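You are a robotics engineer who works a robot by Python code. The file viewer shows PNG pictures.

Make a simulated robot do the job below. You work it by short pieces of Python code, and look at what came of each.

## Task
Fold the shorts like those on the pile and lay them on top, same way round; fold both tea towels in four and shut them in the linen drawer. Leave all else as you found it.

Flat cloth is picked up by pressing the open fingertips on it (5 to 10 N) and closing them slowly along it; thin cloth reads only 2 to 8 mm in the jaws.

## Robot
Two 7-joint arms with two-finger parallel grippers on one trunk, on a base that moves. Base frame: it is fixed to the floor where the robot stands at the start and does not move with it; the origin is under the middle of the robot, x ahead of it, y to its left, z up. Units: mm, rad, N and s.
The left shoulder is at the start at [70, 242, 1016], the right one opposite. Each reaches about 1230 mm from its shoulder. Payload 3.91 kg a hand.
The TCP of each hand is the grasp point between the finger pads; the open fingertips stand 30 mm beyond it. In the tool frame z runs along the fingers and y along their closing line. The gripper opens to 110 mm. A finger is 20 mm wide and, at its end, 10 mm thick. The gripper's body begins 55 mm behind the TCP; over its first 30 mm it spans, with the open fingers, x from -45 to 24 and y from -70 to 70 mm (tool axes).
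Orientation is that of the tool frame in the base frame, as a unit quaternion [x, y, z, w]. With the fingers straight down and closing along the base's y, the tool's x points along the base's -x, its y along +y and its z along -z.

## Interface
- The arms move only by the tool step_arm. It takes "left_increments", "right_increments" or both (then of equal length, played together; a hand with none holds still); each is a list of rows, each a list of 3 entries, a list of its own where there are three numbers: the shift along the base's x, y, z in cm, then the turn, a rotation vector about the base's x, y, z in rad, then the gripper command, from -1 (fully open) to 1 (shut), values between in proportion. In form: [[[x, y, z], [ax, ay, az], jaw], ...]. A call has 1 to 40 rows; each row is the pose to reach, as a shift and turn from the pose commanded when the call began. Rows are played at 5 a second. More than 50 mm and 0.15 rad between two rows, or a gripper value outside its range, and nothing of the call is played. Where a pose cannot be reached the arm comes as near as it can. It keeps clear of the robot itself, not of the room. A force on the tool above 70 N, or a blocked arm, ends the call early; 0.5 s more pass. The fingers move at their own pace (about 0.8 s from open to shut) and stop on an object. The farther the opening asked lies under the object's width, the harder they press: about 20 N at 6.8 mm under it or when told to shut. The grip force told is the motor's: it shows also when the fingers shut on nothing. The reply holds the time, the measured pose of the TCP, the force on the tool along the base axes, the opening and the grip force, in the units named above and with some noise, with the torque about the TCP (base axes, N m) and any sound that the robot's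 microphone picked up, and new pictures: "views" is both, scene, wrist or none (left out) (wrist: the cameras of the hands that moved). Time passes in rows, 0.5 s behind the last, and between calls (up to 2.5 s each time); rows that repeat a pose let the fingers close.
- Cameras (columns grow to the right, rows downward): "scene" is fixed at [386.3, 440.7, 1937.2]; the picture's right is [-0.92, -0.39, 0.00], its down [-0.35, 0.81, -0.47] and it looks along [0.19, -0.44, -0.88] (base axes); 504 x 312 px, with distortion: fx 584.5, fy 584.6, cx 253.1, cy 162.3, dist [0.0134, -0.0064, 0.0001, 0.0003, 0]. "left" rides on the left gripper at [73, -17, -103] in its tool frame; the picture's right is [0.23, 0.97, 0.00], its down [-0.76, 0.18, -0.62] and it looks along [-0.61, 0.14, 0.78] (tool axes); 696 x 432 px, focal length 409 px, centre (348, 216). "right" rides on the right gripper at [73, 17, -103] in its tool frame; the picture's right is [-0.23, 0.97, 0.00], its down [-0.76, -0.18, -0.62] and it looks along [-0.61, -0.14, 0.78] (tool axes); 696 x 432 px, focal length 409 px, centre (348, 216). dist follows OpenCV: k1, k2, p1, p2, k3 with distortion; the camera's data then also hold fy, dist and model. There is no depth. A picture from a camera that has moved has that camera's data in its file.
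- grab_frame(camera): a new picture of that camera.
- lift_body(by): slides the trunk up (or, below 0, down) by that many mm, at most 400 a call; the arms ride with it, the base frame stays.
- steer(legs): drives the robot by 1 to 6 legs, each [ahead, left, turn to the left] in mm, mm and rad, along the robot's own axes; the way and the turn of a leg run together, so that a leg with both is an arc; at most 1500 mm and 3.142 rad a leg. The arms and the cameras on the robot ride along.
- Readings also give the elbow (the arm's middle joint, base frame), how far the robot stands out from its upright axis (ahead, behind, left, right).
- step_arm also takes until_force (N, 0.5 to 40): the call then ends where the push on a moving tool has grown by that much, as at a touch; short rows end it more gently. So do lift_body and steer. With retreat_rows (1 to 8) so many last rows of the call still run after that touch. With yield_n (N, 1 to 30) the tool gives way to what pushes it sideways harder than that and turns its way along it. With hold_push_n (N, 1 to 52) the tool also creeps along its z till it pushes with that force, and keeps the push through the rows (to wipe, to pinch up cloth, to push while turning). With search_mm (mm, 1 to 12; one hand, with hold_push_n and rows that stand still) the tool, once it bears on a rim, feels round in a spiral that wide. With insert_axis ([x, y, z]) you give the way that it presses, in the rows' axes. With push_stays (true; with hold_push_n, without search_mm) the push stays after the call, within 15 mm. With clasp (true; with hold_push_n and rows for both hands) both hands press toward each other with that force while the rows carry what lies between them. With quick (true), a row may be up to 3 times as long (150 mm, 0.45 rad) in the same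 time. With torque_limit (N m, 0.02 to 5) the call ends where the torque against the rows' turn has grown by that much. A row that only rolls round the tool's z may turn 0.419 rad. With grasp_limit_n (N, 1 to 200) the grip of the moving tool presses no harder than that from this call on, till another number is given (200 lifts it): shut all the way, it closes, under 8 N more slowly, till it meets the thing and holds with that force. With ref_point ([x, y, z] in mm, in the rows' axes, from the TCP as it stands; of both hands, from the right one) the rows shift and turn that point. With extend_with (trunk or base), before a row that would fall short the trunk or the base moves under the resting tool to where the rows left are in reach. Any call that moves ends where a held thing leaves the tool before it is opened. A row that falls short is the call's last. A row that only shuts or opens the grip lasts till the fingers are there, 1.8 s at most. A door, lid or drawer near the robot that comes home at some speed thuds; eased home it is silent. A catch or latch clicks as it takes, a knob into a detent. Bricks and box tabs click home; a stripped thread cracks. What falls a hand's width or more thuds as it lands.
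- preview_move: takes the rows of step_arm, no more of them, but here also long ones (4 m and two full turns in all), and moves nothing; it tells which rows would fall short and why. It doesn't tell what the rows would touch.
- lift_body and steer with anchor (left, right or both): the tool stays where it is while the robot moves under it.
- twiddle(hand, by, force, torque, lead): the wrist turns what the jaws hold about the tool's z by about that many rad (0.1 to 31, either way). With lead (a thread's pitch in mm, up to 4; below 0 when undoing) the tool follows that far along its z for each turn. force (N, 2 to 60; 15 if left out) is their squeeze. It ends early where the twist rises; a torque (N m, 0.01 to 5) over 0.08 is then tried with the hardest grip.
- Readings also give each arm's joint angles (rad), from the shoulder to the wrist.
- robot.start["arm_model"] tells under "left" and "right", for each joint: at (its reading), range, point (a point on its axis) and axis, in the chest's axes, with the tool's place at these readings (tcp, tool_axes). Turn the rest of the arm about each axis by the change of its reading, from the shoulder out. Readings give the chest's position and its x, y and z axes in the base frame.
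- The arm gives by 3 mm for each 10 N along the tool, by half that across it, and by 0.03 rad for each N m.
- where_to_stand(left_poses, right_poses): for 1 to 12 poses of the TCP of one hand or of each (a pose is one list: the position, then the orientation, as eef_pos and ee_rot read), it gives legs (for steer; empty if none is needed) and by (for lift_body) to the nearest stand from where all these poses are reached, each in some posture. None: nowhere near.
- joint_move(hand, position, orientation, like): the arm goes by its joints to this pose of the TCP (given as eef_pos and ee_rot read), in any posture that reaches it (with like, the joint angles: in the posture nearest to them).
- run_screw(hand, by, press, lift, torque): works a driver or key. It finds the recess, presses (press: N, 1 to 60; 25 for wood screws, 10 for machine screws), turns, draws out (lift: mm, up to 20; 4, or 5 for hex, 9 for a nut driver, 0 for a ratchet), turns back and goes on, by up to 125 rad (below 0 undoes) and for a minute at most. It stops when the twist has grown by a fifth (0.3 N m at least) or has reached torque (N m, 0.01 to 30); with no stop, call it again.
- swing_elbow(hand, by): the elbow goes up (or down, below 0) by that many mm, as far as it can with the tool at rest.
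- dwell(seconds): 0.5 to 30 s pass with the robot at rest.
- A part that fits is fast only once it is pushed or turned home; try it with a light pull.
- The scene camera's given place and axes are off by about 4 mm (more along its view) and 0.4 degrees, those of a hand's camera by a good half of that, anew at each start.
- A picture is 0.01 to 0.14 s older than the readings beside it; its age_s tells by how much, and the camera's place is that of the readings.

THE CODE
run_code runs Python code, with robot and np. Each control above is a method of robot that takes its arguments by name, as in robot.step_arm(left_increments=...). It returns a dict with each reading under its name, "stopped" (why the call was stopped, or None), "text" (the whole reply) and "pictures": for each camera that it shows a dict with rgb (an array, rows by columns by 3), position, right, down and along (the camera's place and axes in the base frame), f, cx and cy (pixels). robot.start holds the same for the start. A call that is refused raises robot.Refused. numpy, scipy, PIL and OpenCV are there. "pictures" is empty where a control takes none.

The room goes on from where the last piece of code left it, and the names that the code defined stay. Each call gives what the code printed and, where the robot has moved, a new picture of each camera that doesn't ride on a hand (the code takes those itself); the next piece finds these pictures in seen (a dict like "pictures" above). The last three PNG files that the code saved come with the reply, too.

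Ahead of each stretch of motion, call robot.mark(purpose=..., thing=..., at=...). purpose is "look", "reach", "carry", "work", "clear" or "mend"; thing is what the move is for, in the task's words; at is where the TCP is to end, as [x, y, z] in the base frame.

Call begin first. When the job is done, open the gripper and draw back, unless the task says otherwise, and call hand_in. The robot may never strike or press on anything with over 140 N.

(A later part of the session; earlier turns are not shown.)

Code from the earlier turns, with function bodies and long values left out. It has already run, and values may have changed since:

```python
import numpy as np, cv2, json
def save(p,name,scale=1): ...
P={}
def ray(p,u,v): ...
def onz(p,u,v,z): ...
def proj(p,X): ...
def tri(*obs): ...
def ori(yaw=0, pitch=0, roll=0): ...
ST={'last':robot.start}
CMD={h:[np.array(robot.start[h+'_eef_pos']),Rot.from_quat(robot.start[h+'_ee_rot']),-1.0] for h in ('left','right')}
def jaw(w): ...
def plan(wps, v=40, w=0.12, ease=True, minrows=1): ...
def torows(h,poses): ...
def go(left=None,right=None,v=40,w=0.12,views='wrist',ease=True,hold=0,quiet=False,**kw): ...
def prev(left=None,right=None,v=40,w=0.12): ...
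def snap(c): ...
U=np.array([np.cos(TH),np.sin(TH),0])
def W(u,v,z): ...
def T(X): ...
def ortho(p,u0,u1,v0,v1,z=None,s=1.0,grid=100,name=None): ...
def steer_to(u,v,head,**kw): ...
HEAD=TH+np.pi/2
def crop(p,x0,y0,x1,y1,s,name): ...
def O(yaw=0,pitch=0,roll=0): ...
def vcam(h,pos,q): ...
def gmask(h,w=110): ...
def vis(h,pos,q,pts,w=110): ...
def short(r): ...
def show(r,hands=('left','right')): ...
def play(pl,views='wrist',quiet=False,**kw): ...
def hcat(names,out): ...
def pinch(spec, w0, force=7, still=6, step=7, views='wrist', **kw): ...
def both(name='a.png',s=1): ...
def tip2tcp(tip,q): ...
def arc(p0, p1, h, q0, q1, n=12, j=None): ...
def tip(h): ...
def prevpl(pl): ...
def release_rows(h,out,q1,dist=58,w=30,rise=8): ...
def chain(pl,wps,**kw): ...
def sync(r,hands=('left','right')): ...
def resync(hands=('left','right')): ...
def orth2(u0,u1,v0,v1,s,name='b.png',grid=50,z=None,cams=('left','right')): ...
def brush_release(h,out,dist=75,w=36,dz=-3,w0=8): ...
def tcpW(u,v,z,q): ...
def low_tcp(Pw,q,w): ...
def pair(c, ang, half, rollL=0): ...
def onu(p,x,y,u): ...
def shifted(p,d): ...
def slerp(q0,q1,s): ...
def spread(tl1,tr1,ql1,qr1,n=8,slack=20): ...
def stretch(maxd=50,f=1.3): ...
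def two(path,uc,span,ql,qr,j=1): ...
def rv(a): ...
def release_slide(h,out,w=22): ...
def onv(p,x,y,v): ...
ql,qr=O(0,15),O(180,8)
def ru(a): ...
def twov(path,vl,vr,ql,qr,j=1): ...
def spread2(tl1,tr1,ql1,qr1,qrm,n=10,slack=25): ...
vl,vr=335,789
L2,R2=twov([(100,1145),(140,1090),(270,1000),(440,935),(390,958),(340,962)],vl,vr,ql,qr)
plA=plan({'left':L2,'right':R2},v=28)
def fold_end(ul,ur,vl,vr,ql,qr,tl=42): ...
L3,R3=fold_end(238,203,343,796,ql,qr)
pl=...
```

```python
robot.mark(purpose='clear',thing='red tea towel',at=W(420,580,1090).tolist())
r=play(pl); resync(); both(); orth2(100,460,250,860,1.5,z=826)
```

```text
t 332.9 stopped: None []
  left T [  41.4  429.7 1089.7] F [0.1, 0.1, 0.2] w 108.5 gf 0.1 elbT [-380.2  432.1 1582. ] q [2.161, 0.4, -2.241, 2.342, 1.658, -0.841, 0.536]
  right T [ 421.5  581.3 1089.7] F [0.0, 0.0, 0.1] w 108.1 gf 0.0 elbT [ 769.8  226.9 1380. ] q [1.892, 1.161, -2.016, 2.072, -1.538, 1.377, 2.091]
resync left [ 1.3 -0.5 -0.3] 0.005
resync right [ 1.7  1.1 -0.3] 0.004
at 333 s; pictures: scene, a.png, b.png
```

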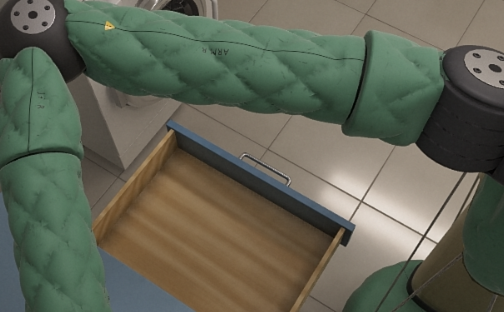

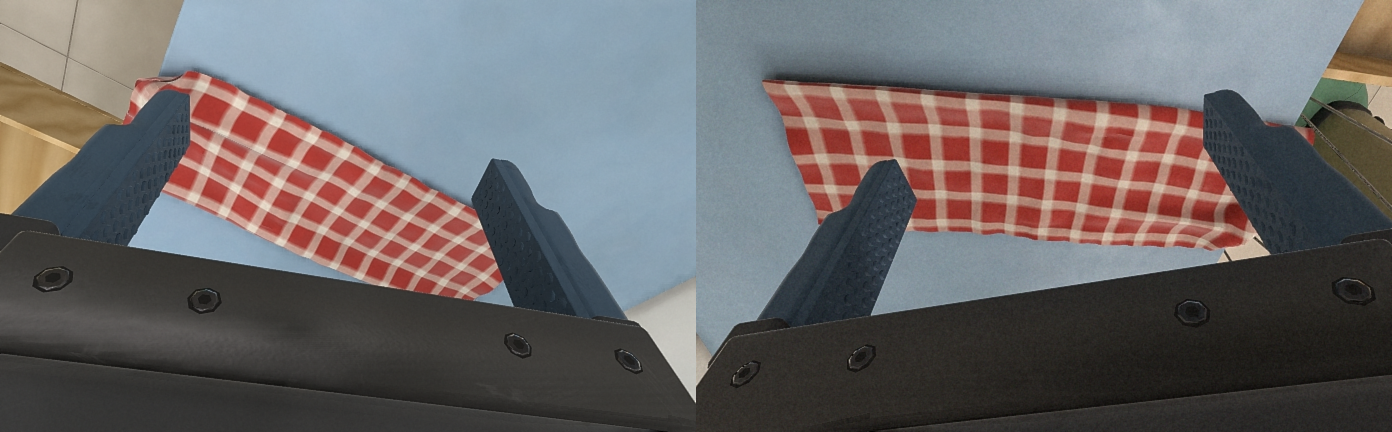

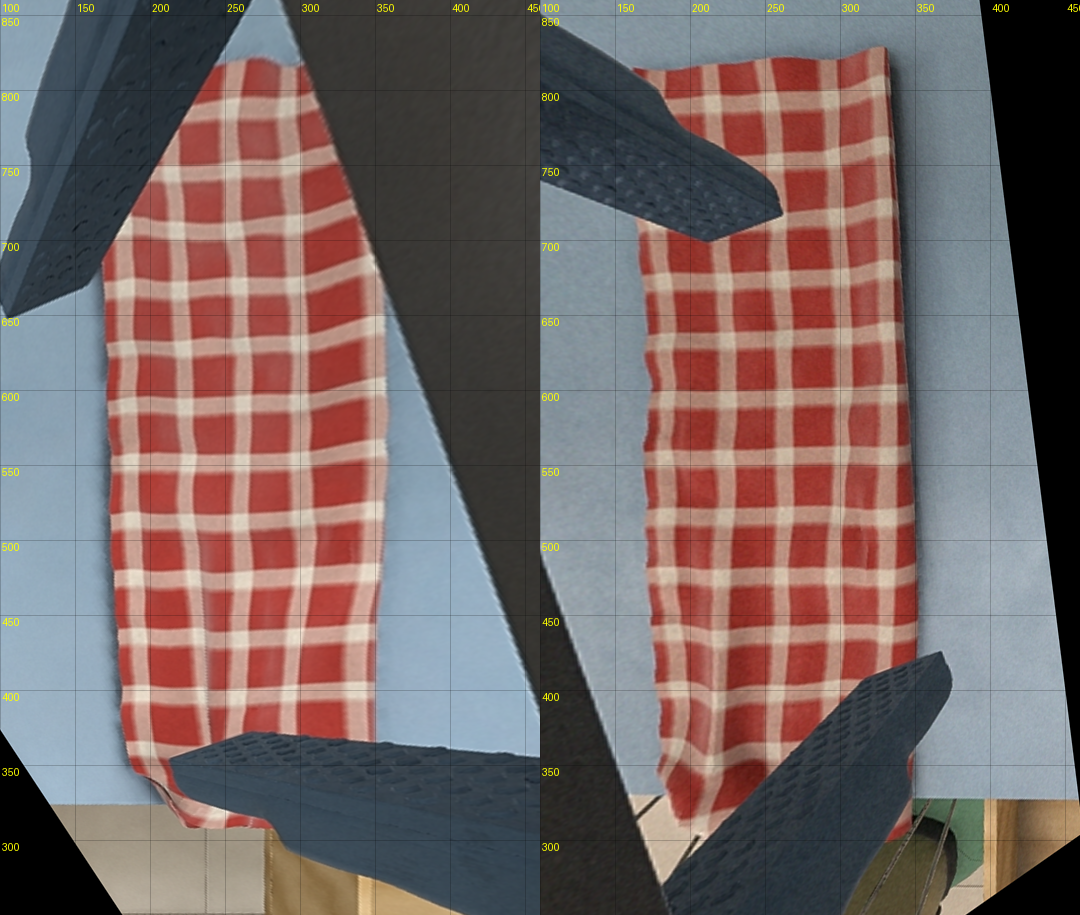

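```python
qe=O(90,0,-75)
app=[(W(330,330,1010),O(95,0,-25),jaw(70)),(tcpW(265,265,860,qe),qe,jaw(44)),(tcpW(263,270,824,qe),qe,None),(tcpW(263,320,821,qe),qe,None)]
prev(right=app)
qv=O(90,0,-10)
lift=[(tcpW(263,325,900,O(90,0,-65)),O(90,0,-65),1),(tcpW(263,450,1150,O(90,0,-25)),O(90,0,-25),1),(tcpW(300,520,1340,O(100)),O(100),1)]
for yw in (180,0):
    dr=[(tcpW(480,350,1340,O((100+yw)/2)),O((100+yw)/2),1),(tcpW(560,165,1300,O(yw)),O(yw),1),(tcpW(520,165,1190,O(yw)),O(yw),1),(tcpW(760,165,940,O(yw)),O(yw),1),(tcpW(540,165,715,ru(25)*O(yw)),ru(25)*O(yw),1)]
    print(yw); prev(right=app+lift+dr)
```

```text
right hand would fall short: row 5, 6, 7, 8, 9, 10, 11, 12, 13, 14, 15, 16, 17 (row 5: joint 4 at its end (1 is at the shoulder); short by 14.0 mm and 0.017 rad; another posture of the arm reaches the last pose; with extend_with the robot looks for a place from which the rows are in reach)
180
right hand would fall short: row 4, 5, 6, 7, 8, 9, 10, 11, 12, 13, 14, 15, 16, 17, 18, 27, 28, 29, 30, 31, 32, 33, 34 (row 4: joint 4 at its end (1 is at the shoulder); short by 57.0 mm and 0.105 rad; another posture of the arm reaches the last pose; with extend_with the robot looks for a place from which the rows are in reach)
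0
right hand would fall short: row 4, 5, 6, 7, 8, 9, 10, 11, 12, 13, 14, 15, 16, 17, 23, 24, 25, 26, 27, 28, 29, 30, 31, 32, 33, 34, 35, 36, 37, 38, 39, 40 (row 4: joint 4 at its end (1 is at the shoulder); short by 59.0 mm and 0.105 rad; another posture of the arm reaches the last pose; with extend_with the robot looks for a place from which the rows are in reach)
at 333 s; pictures: scene
```

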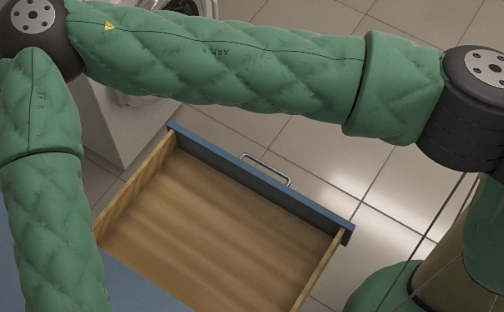

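```python
robot.mark(purpose='reach',thing='red tea towel',at=tcpW(263,320,821,qe).tolist())
r=steer_to(-65,-77,HEAD)
def sh(h):
    r=ST['last']; c=np.array(r['chest position']); A=np.array(r['chest axes'])
    return c+A[0]*59.7+A[1]*(241.2 if h=='left' else -243.8)
def wd(h,wps): 
    pl=plan({h:wps},v=40,ease=False)[h]
    return [int(np.linalg.norm(p-q.apply([0,0,190])-sh(h))) for p,q,j in pl]
app=[(W(300,420,950),O(95,0,-20),jaw(70)),(tcpW(270,300,885,O(90,0,-50)),O(90,0,-50),jaw(50)),(tcpW(263,268,824,qe),qe,jaw(44)),(tcpW(263,320,821,qe),qe,None)]
print(wd('right',app)); prev(right=app)
lift=[(tcpW(263,340,890,O(90,0,-55)),O(90,0,-55),1),(tcpW(263,480,1130,O(90,0,-15)),O(90,0,-15),1),(tcpW(300,520,1340,O(100)),O(100),1)]
for yw in (180,0):
    dr=[(tcpW(500,370,1340,O((100+yw)/2)),O((100+yw)/2),1),(tcpW(560,165,1300,O(yw)),O(yw),1),(tcpW(520,165,1190,O(yw)),O(yw),1),(tcpW(760,165,940,O(yw)),O(yw),1),(tcpW(540,165,715,ru(25)*O(yw)),ru(25)*O(yw),1)]
    print(yw,wd('right',app+lift+dr)); prev(right=app+lift+dr)
```

```text
t 334.7 stopped: None []
  left T [ -71.3  428.8 1090.1] F [-0.2, 0.0, 0.8] w 108.5 gf 0.1 elbT [-490.4  429.5 1582. ] q [2.161, 0.396, -2.239, 2.34, 1.662, -0.843, 0.534]
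  right T [ 307.7  581.7 1090.2] F [-0.4, 0.2, 0.1] w 108.1 gf 0.0 elbT [ 660.1  227.5 1380. ] q [1.892, 1.162, -2.016, 2.072, -1.538, 1.377, 2.089]
[-74.6, -64.5, 1.398] [-62.7 -76.1   0. ] [730.0, 270.0, 520.0, 820.0]
[566, 530, 496, 465, 438, 407, 375, 351, 337, 334, 359, 388, 422, 450, 460]
right hand would fall short: row 7, 8, 9, 10, 11, 12, 13, 14, 15 (row 7: joint 4 at its end (1 is at the shoulder); short by 22.0 mm and 0.07 rad; another posture of the arm reaches the last pose; with extend_with the robot looks for a place from which the rows are in reach)
180 [566, 529, 495, 464, 437, 405, 373, 350, 336, 336, 361, 392, 426, 451, 455, 414, 378, 348, 329, 320, 323, 337, 360, 391, 427, 455, 479, 506, 535, 566, 592, 579, 568, 560, 555, 552, 552, 536, 518, 501, 487, 475, 466, 441, 416, 394, 412, 433, 457, 483, 511, 540, 570, 601, 620, 593, 569, 548, 532, 520, 512, 510, 513]
right hand would fall short: row 5, 6, 7, 8, 9, 10, 11, 12, 13, 14, 15, 16, 17, 18 (row 5: joint 4 at its end (1 is at the shoulder); short by 23.0 mm and 0.087 rad; another posture of the arm reaches the last pose; with extend_with the robot looks for a place from which the rows are in reach)
0 [565, 529, 494, 463, 436, 404, 372, 348, 336, 338, 364, 395, 430, 452, 450, 410, 374, 345, 327, 320, 325, 340, 365, 397, 435, 459, 485, 512, 542, 574, 589, 578, 569, 561, 556, 553, 552, 551, 535, 520, 506, 494, 483, 474, 467, 444, 419, 397, 410, 431, 454, 480, 508, 537, 567, 599, 621, 594, 570, 549, 532, 520, 512, 510, 513]
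right hand would fall short: row 5, 6, 7, 8, 9, 10, 11, 12, 13, 14, 15, 16, 17, 23, 28, 29, 30 (row 5: joint 4 at its end (1 is at the shoulder); short by 59.0 mm and 0.209 rad; another posture of the arm reaches the last pose; with extend_with the robot looks for a place from which the rows are in reach)
at 335 s; pictures: scene
```

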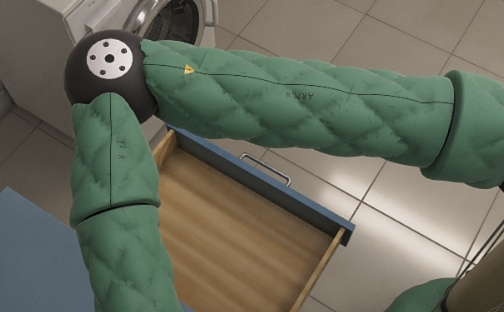

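```python
r=robot.lift_body(by=120); ST['last']=r; sync(r); show(r)
app=[(W(300,440,970),O(95,0,-15),jaw(70)),(tcpW(270,300,885,O(90,0,-50)),O(90,0,-50),jaw(50)),(tcpW(263,268,824,qe),qe,jaw(44)),(tcpW(263,320,821,qe),qe,None)]
print(wd('right',app)); prev(right=app)
lift=[(tcpW(263,345,890,O(90,0,-55)),O(90,0,-55),1),(tcpW(263,500,1100,O(90,0,-15)),O(90,0,-15),1),(tcpW(300,540,1340,O(100)),O(100),1)]
for yw in (180,0):
    dr=[(tcpW(500,370,1340,O((100+yw)/2)),O((100+yw)/2),1),(tcpW(570,170,1300,O(yw)),O(yw),1),(tcpW(550,170,1190,O(yw)),O(yw),1),(tcpW(790,170,940,O(yw)),O(yw),1),(tcpW(570,170,715,ru(25)*O(yw)),ru(25)*O(yw),1)]
    print(yw,wd('right',app+lift+dr)); prev(right=app+lift+dr)
```

```text
t 336.7 stopped: None []
  left T [ -69.6  429.5 1209.2] F [-0.3, 0.2, 0.2] w 108.5 gf 0.0 elbT [-491.2  428.4 1701. ] q [2.162, 0.401, -2.241, 2.344, 1.662, -0.843, 0.532]
  right T [ 309.8  582.2 1209.2] F [0.0, -0.2, 0.1] w 108.1 gf 0.0 elbT [ 659.9  228.5 1500. ] q [1.897, 1.161, -2.019, 2.075, -1.536, 1.375, 2.093]
[581, 561, 543, 528, 516, 507, 502, 482, 458, 441, 432, 433, 445, 473, 505, 539, 565, 573]
right hand would fall short: row 11 (row 11: joint 5 at its end (1 is at the shoulder); short by 20.0 mm and 0.087 rad; another posture of the arm reaches the last pose; with extend_with the robot looks for a place from which the rows are in reach)
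180 [580, 559, 541, 525, 514, 506, 501, 473, 450, 436, 431, 436, 460, 491, 527, 563, 571, 542, 501, 465, 438, 419, 409, 409, 419, 437, 463, 477, 487, 500, 517, 536, 558, 566, 549, 536, 525, 516, 511, 508, 494, 477, 463, 451, 442, 435, 424, 414, 409, 436, 465, 496, 528, 560, 594, 628, 663, 684, 663, 646, 632, 622, 616, 614, 616, 623]
right hand would fall short: row 7, 14, 15, 16, 17, 18, 19, 20, 21, 22, 23, 24, 25, 26, 27, 28, 29, 30, 31 (row 7: joint 5 at its end (1 is at the shoulder); short by 41.0 mm and 0.14 rad; another posture of the arm reaches the last pose; with extend_with the robot looks for a place from which the rows are in reach)
0 [580, 559, 540, 525, 513, 505, 501, 472, 450, 436, 431, 437, 461, 493, 528, 563, 571, 539, 499, 464, 436, 418, 409, 409, 420, 439, 465, 478, 488, 502, 518, 538, 561, 565, 550, 538, 527, 519, 513, 509, 506, 491, 478, 466, 456, 447, 440, 435, 424, 415, 409, 435, 464, 495, 527, 559, 593, 627, 662, 685, 664, 646, 632, 622, 616, 614, 616, 623]
right hand would fall short: row 6, 7, 13, 14, 15, 16, 17, 18, 19, 20, 21, 22, 23, 24, 25, 26, 27, 28, 29, 30, 31, 32, 33, 40 (row 6: joint 5 at its end (1 is at the shoulder); short by 7.0 mm and 0.017 rad; another posture of the arm reaches the last pose; with extend_with the robot looks for a place from which the rows are in reach)
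at 337 s; pictures: scene
```

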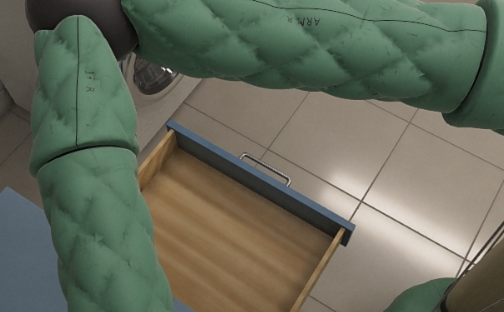

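```python
robot.mark(purpose='reach',thing='red tea towel',at=tcpW(263,320,821,qe).tolist())
qa=O(92,0,-25); pa=W(290,400,1010)
r=robot.joint_move(hand='right',position=pa.tolist(),orientation=qa.as_quat().tolist(),like=[1.3,0.8,-1.7,2.2,0.9,-1.5,0.0]); ST['last']=r; sync(r,('right',)); show(r)
app=[(tcpW(270,300,885,O(90,0,-50)),O(90,0,-50),jaw(50)),(tcpW(263,268,824,qe),qe,jaw(44)),(tcpW(263,320,821,qe),qe,None)]
print(wd('right',app)); prev(right=app)
for yw in (180,0):
    dr=[(tcpW(500,370,1340,O((100+yw)/2)),O((100+yw)/2),1),(tcpW(570,170,1300,O(yw)),O(yw),1),(tcpW(550,170,1190,O(yw)),O(yw),1),(tcpW(790,170,940,O(yw)),O(yw),1),(tcpW(570,170,715,ru(25)*O(yw)),ru(25)*O(yw),1)]
    print(yw); prev(right=app+lift+dr)
snap('right');snap('left');both()
```

```text
t 342.7 stopped: None []
  left T [ -69.6  428.9 1210. ] F [-0.2, 0.4, 0.1] w 108.5 gf 0.1 elbT [-491.4  429.3 1701. ] q [2.161, 0.401, -2.243, 2.34, 1.662, -0.843, 0.529]
  right T [ 290.3  400.1 1009.8] F [0.2, -0.1, 0.1] w 108.1 gf 0.1 elbT [ 703.6   79.7 1346. ] q [0.728, 1.4, -1.377, 2.454, 0.539, -1.114, -0.321]
[417, 413, 417, 430, 452, 480, 511, 544, 566, 574]
every row is in reach
180
right hand would fall short: row 31, 32, 33, 34, 35 (row 31: joint 7 at its end (1 is at the shoulder); short by 74.0 mm and 0.0 rad; another posture of the arm reaches the last pose; with extend_with the robot looks for a place from which the rows are in reach)
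0
every row is in reach
at 343 s; pictures: scene, a.png
```

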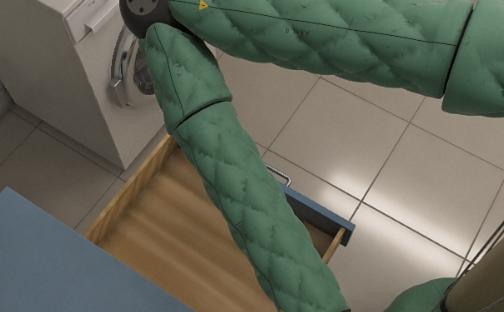

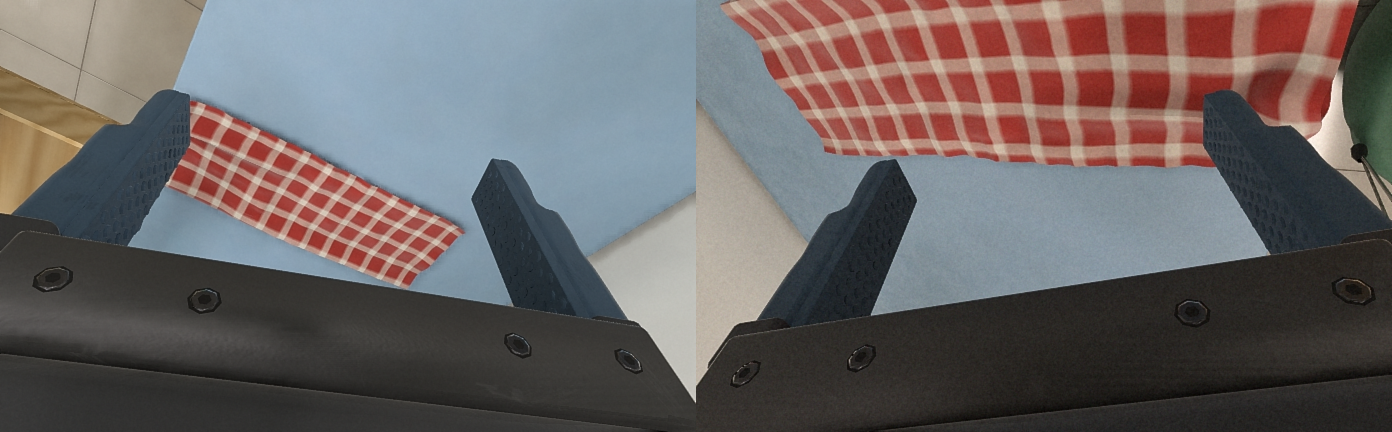

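```python
r=go(right=app[:2],v=34,w=0.12); Re1=P['right']; save(Re1,'a.png',2)
print(proj(Re1,[W(263,326,821),W(263,307,823),W(200,326,821),W(330,326,821)]))
```

```text
t 345.4 stopped: None []
  right T [262.3 238.3 832.2] F [-1.0, 0.3, 0.5] w 44.2 gf 0.1 elbT [ 656.9   21.  1188. ] q [0.127, 1.157, -1.597, 2.147, -1.265, -1.381, 0.555]
[[323.2  94.3]
 [327.5 109.5]
 [352.5 197.5]
 [276.2 -71.1]]
at 345 s; pictures: scene, a.png
```

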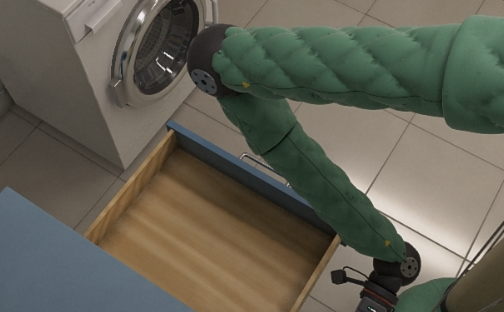

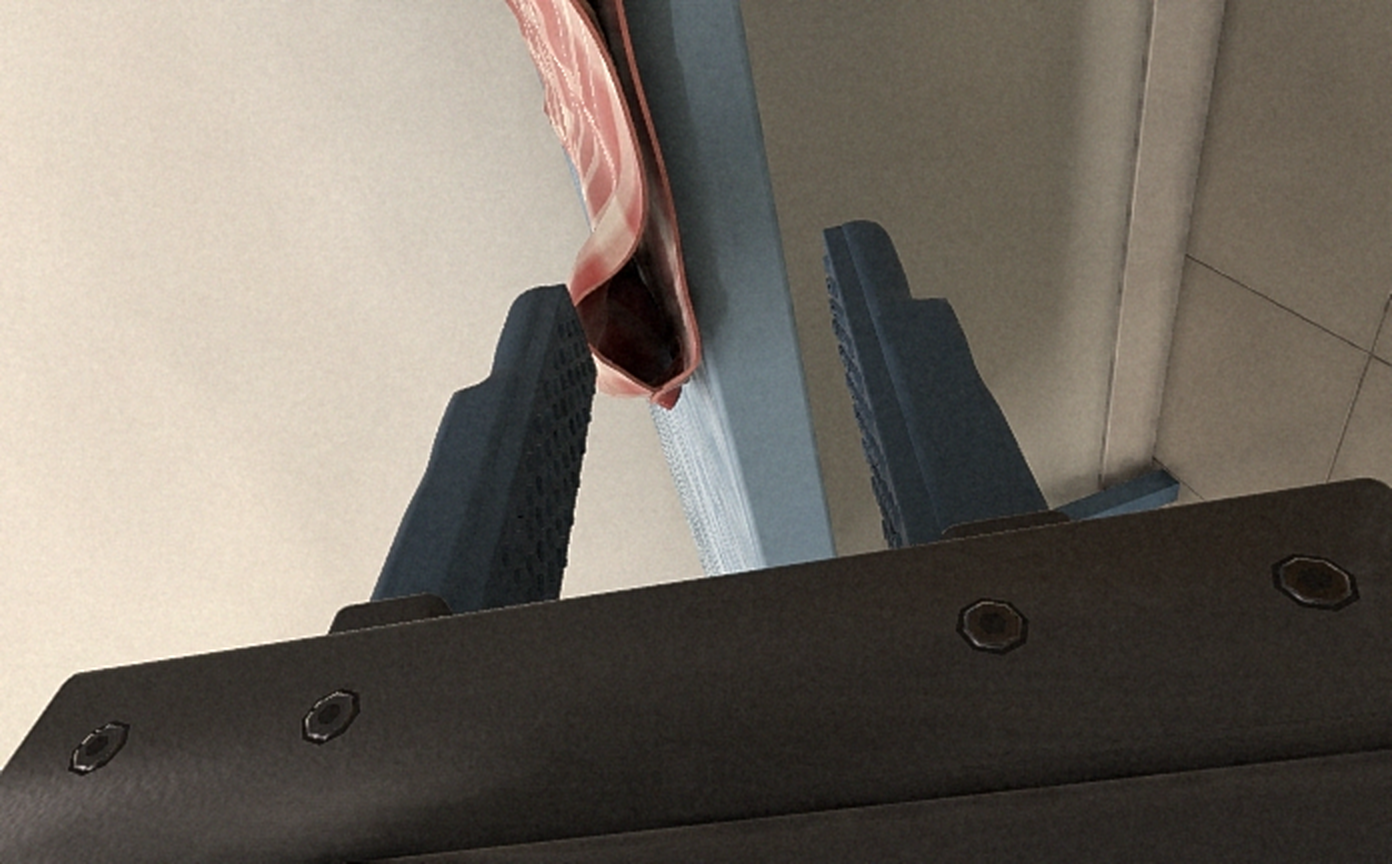

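```python
resync(('right',))
pl=plan({'right':[(tcpW(264,321,823,qe),qe,jaw(36))]},v=14,ease=False)
p,q,j=pl['right'][-1]
pl['right']+=[(p,q,jaw(24)),(p,q,jaw(12)),(p,q,1),(p,q,1),(p,q,1),(p,q,1)]
r=play(pl); crop(P['right'],230,0,470,260,3.5,'a.png')
```

```text
resync right [-0.8 -0.6  0.4] 0.003
t 348.4 stopped: None []
  right T [263.7 292.2 831. ] F [-0.7, 0.5, 0.6] w 2.7 gf 20.0 elbT [ 654.3   35.8 1185. ] q [0.176, 1.148, -1.543, 2.126, -1.192, -1.309, 0.539]
   left_mean force : [-0.17, 0.42, 0.3]
   right_mean force : [-0.66, 0.52, 0.57]
at 348 s; pictures: scene, a.png
```

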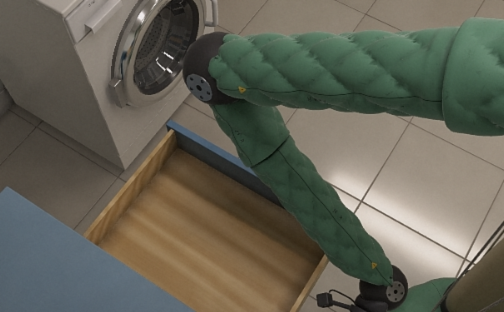

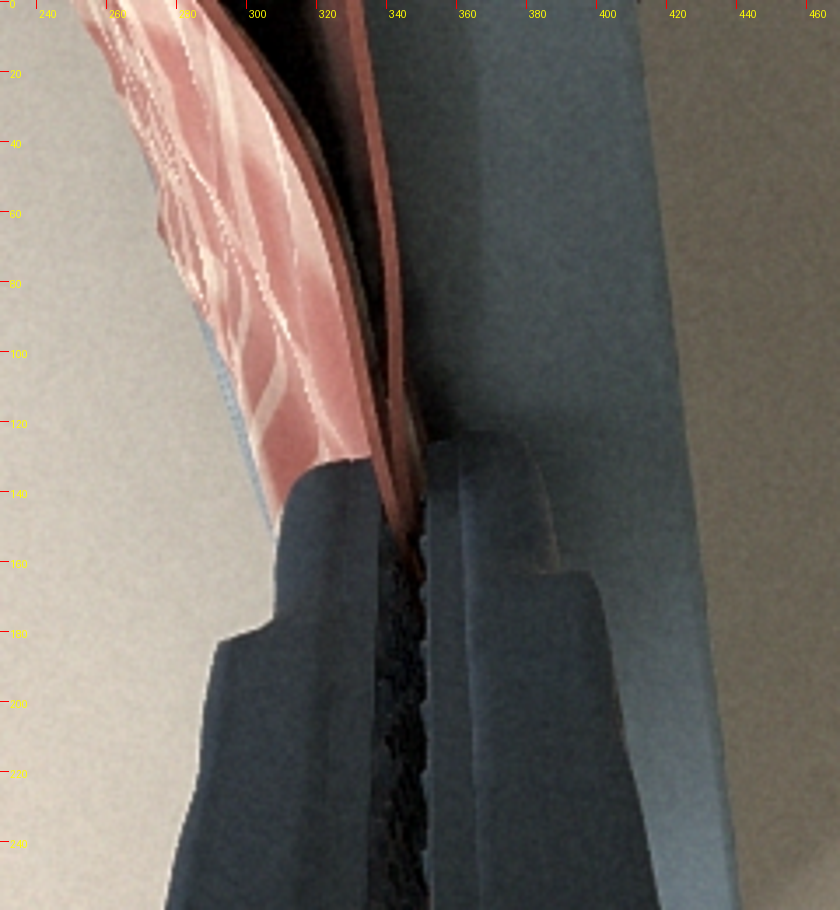

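```python
pa=tcpW(264,321,823,qe); pb=tcpW(264,306,822.5,qe)
pl={'right':[((pa+pb)/2,qe,1),(pb,qe,1),(pb,qe,jaw(22)),(pb,qe,jaw(22)),((pa+pb)/2,qe,jaw(22)),(pa,qe,jaw(22)),(pa,qe,jaw(22)),(pa,qe,1),(pa,qe,1),(pa,qe,1),(pa,qe,1)]}
r=play(pl); crop(P['right'],230,0,470,260,3.5,'a.png')
```

```text
t 351.5 stopped: None []
  right T [264.  292.8 830.6] F [-0.9, 0.4, 0.7] w 2.7 gf 19.2 elbT [ 654.5   34.8 1183.9] q [0.169, 1.147, -1.532, 2.124, -1.192, -1.311, 0.534]
   left_mean force : [-0.18, 0.39, 0.3]
   right_mean force : [-0.81, 0.49, 0.59]
at 352 s; pictures: scene, a.png
```

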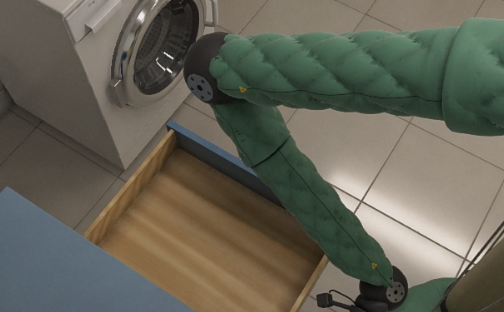

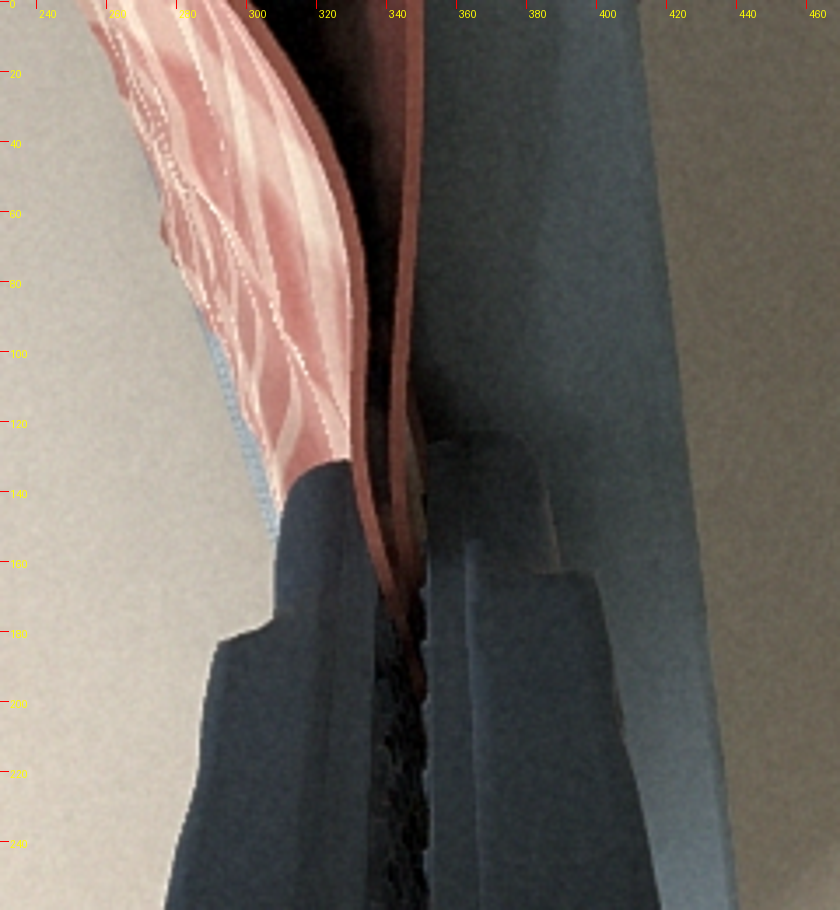

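```python
robot.mark(purpose='carry',thing='red tea towel',at=tcpW(570,170,715,O(0)).tolist())
def qq(y,r_): return O(y,0,r_)
lift=[(tcpW(264,335,870,qq(90,-62)),qq(90,-62),1),(tcpW(264,420,980,qq(90,-38)),qq(90,-38),1),(tcpW(264,540,1140,qq(90,-15)),qq(90,-15),1),(tcpW(264,640,1330,qq(90,0)),qq(90,0),1)]
Lw=[(W(-80,430,1205),O(-70,15),-1),(W(-100,430,1195),O(-72,28),-1),(W(-120,430,1180),O(-74,42),-1),(W(-140,430,1170),O(-75,56),-1)]
pl=plan({'left':Lw,'right':lift},v=30,w=0.12)
if prevpl(pl):
    for h in pl: pl[h]+=[pl[h][-1]]*3
    r=play(pl); both(); crop(P['left'],200,0,500,300,3,'b.png')
```

```text
every row is in reach
t 357.7 stopped: None []
  left T [-141.9  429.2 1171.5] F [0.1, -1.2, -0.7] w 108.5 gf 0.0 elbT [-756.6  295.7 1456. ] q [1.719, 1.035, -2.147, 2.475, 0.747, -0.302, 0.578]
  right T [ 264.3  640.7 1359.7] F [0.0, 0.0, -0.3] w 2.7 gf 20.6 elbT [ 618.7  303.6 1414.1] q [1.473, 1.016, -1.203, 1.932, 1.611, -1.848, -0.67]
   left_mean force : [0.21, -1.28, -0.64]
   right_mean force : [0.08, -0.08, -0.38]
at 358 s; pictures: scene, a.png, b.png
```

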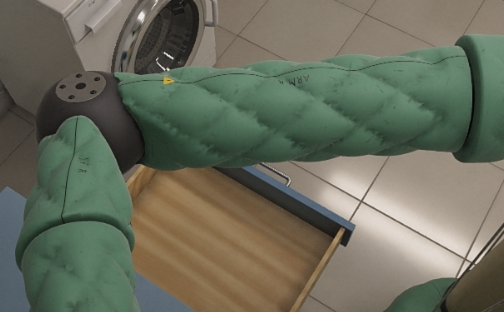

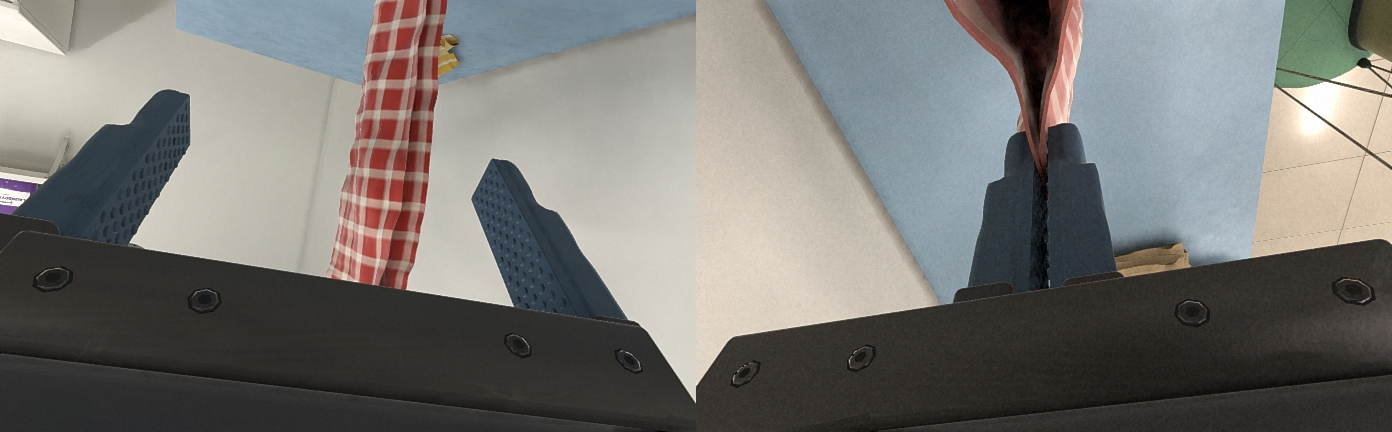

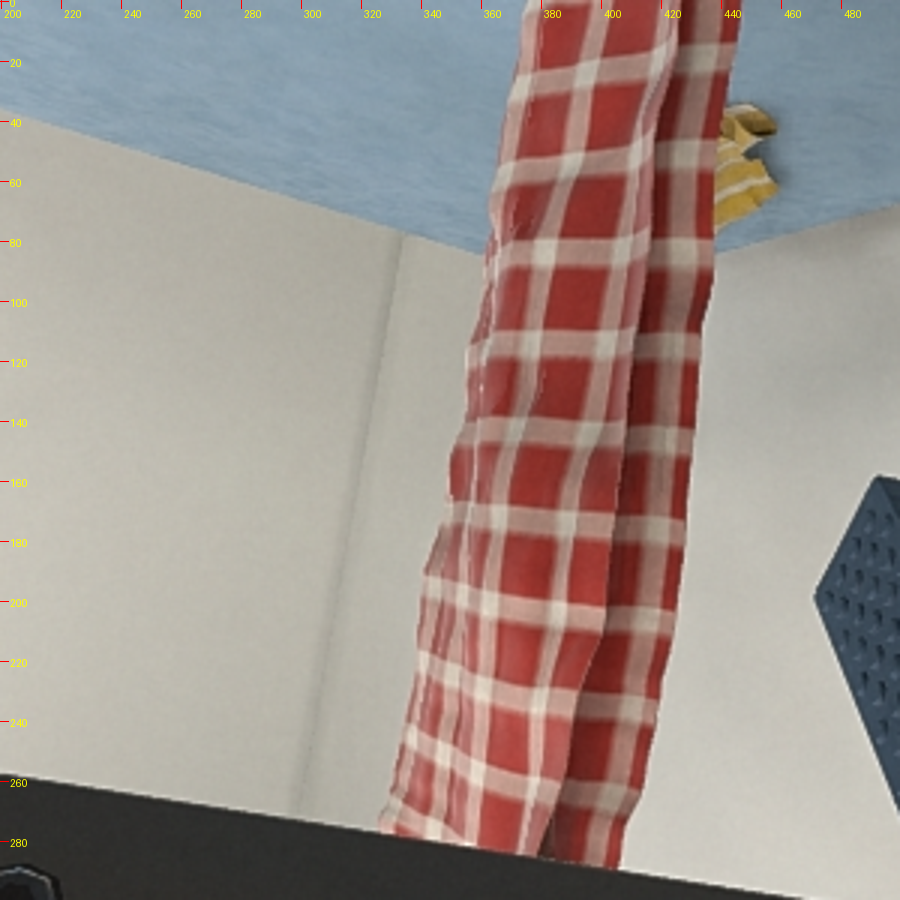

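```python
Rw=[(tcpW(520,470,1345,O(55)),O(55),1),(tcpW(720,200,1335,O(8)),O(8),1),(tcpW(765,165,1290,O(0)),O(0),1),(tcpW(772,165,1205,O(0)),O(0),1)]
Lw=[(W(-80,450,1170),O(-80,45),-1),(W(0,470,1160),O(-95,35),-1),(W(30,480,1155),O(-100,32),-1),(W(50,485,1150),O(-102,30),-1)]
pl=plan({'right':Rw},v=27,w=0.1)
if prevpl(pl):
    r=play(pl); robot.dwell(seconds=1.5); p=snap('scene'); crop(p,40,60,400,312,3.5,'a.png'); print(proj(p,[W(772,80,721),W(772,250,721)]))
```

```text
every row is in reach
t 366.6 stopped: None []
  right T [ 772.5  164.8 1234.5] F [0.3, -0.3, -0.5] w 2.7 gf 20.7 elbT [ 622.3 -316.7 1464. ] q [1.473, 2.243, -1.548, 2.021, 1.599, -1.494, -0.23]
[[182.4 181.6]
 [137.  239.6]]
at 369 s; pictures: scene, a.png
```

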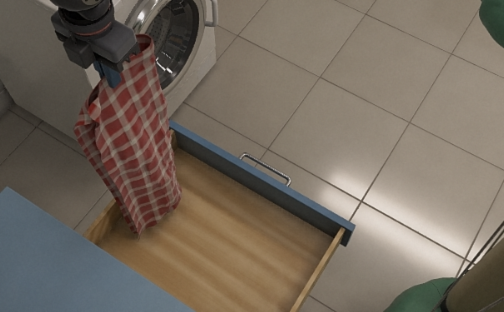

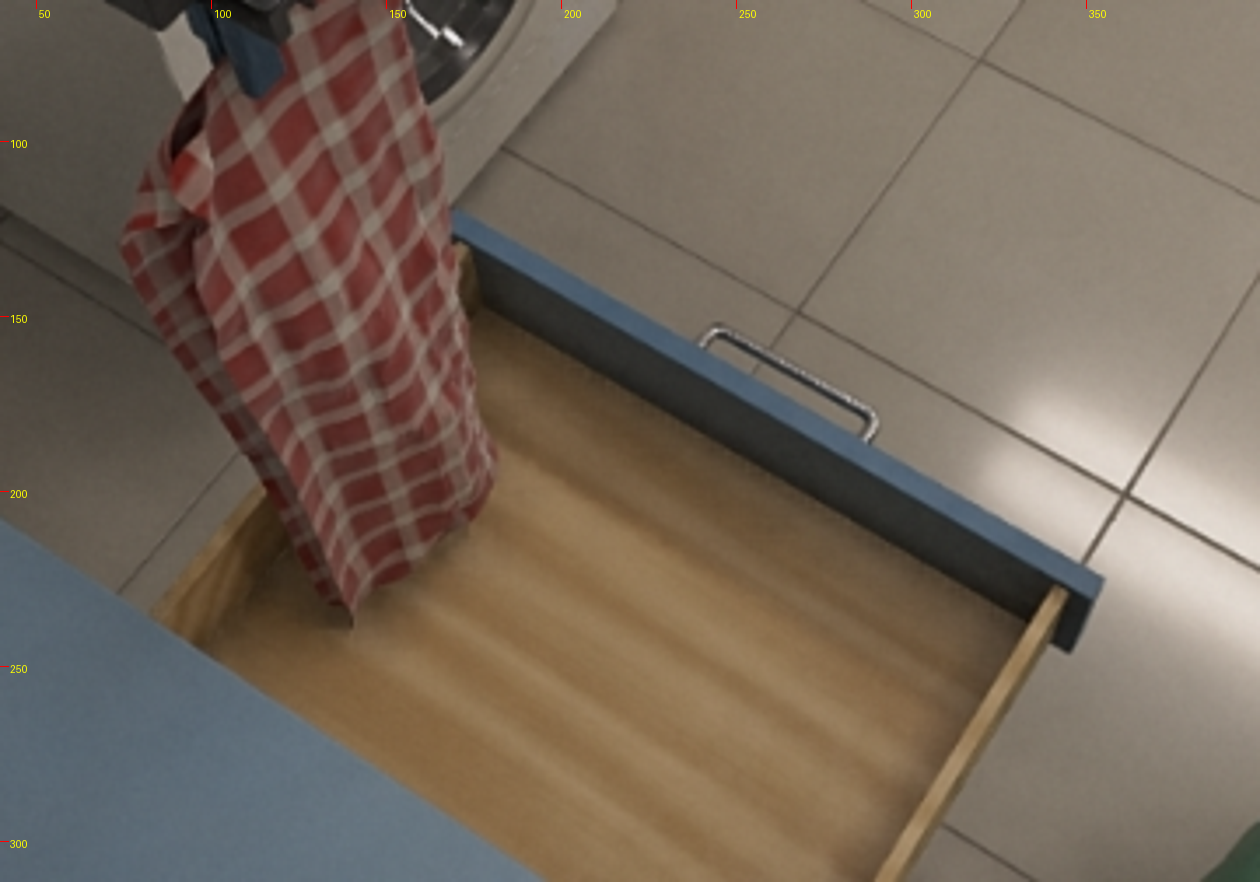

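```python
q=O(0); ZF=694
Rw=[(tcpW(u,168,ZF+h,q),q,1) for u,h in [(760,488),(700,468),(632,436),(560,392),(502,345),(455,270),(445,228)]]
pl=plan({'right':Rw},v=22)
if prevpl(pl):
    r=play(pl); p=snap('scene'); crop(p,40,60,400,312,3.5,'a.png'); orth2(380,880,-30,340,1.4,z=ZF+3,cams=(p,'right'))
```

```text
every row is in reach
t 374.9 stopped: None []
  right T [445.1 168.  951.8] F [0.2, -0.3, 0.0] w 2.7 gf 19.6 elbT [ 703.5 -133.4 1452. ] q [1.241, 1.857, -2.162, 2.442, 0.843, -0.956, 0.787]
at 375 s; pictures: scene, a.png, b.png
```

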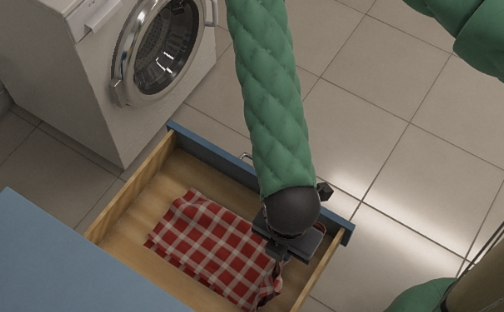

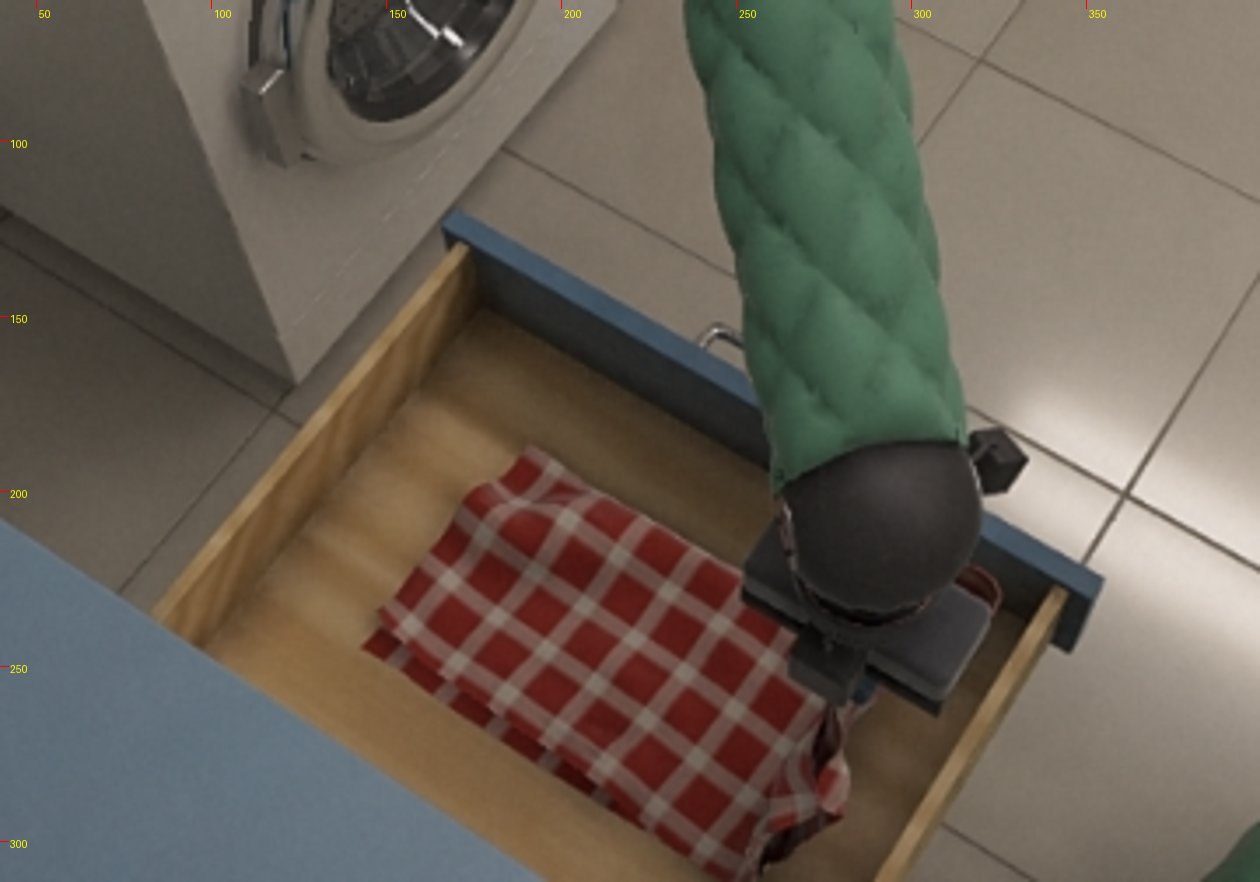

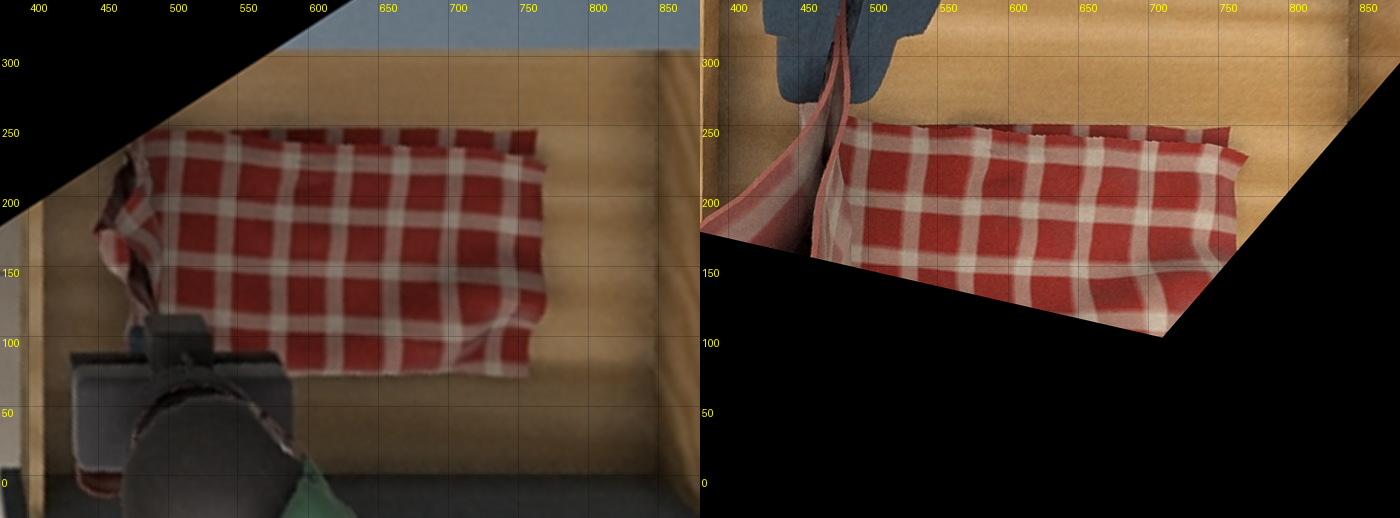

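```python
robot.mark(purpose='work',thing='red tea towel',at=tcpW(729,163,716,ru(-20)*q).tolist())
Rw=[(tcpW(u,v,ZF+h,ru(a)*q),ru(a)*q,1) for u,v,h,a in [(520,166,215,-6),(620,164,140,-14),(700,163,60,-20),(729,163,23,-20)]]
pl=plan({'right':Rw},v=22)
if prevpl(pl):
    r=play(pl); p=snap('scene'); crop(p,40,60,400,312,3.5,'a.png'); save(P['right'],'b.png',1.5)
```

```text
every row is in reach
t 379.5 stopped: None []
  right T [739.6 163.  744.7] F [-0.3, 0.2, 0.1] w 2.7 gf 19.8 elbT [ 717.6    4.  1396. ] q [1.007, 1.566, -2.255, 1.473, 2.524, -0.541, -0.916]
at 380 s; pictures: scene, a.png, b.png
```

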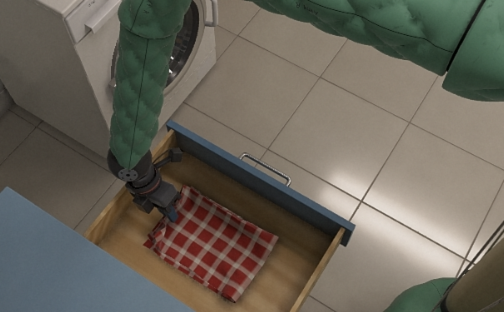

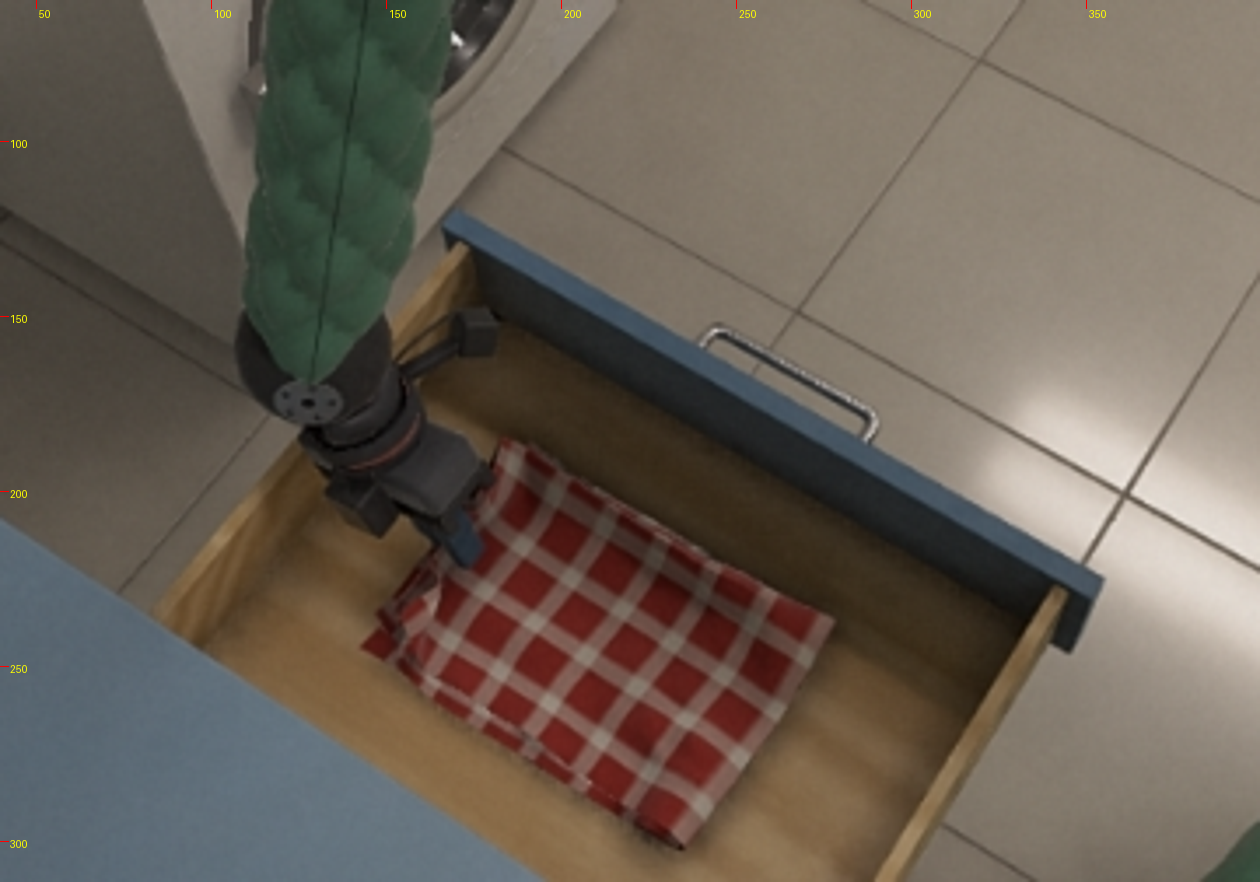

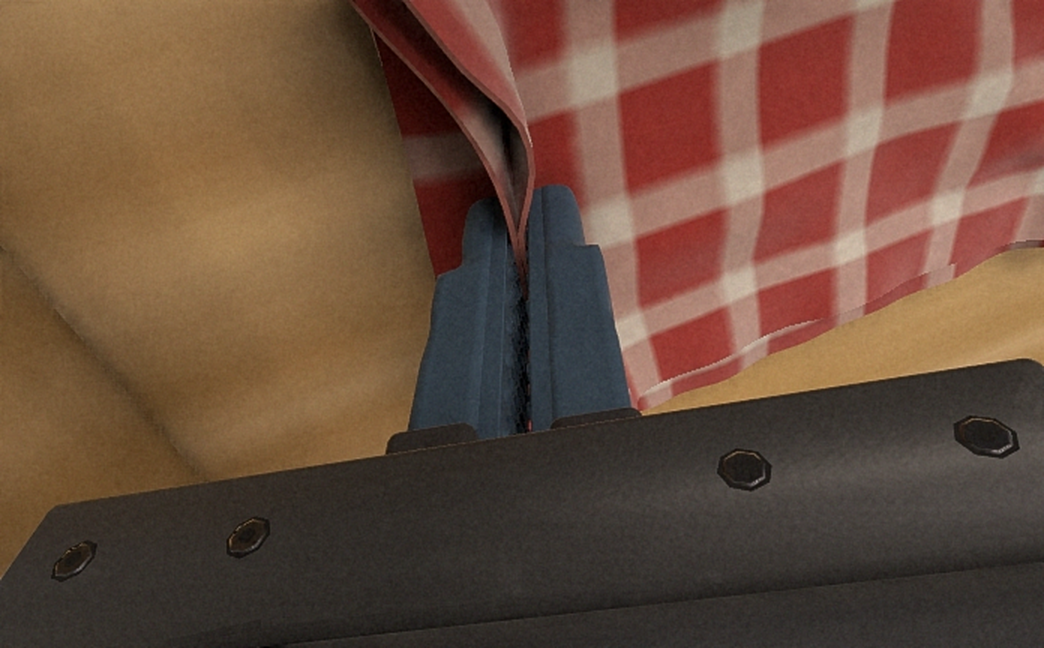

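```python
robot.mark(purpose='clear',thing='red tea towel',at=W(640,600,1150).tolist())
p,qq_,j=CMD['right']
pl={'right':[(p+[0,0,2],qq_,jaw(24)),(p+[0,0,5],qq_,jaw(50)),(p+[0,0,9],qq_,jaw(76)),(p+[0,0,12],qq_,jaw(84)),(p+[0,0,24],qq_,jaw(84)),(p+[0,0,50],qq_,jaw(84))]}
pl=chain(pl,{'right':[(W(700,120,960),O(5),-1)]},v=42)
if prevpl(pl):
    r=play(pl); p=snap('scene'); crop(p,100,130,340,312,4,'a.png'); orth2(420,860,20,320,1.6,z=ZF+10,cams=(p,'right'))
```

```text
every row is in reach
t 382.5 stopped: None []
  right T [699.8 120.4 959.7] F [0.3, -0.4, 0.2] w 108.5 gf 0.1 elbT [ 679.3 -157.8 1571. ] q [0.778, 2.021, -1.785, 2.051, 1.408, -0.588, -0.016]
at 383 s; pictures: scene, a.png, b.png
```

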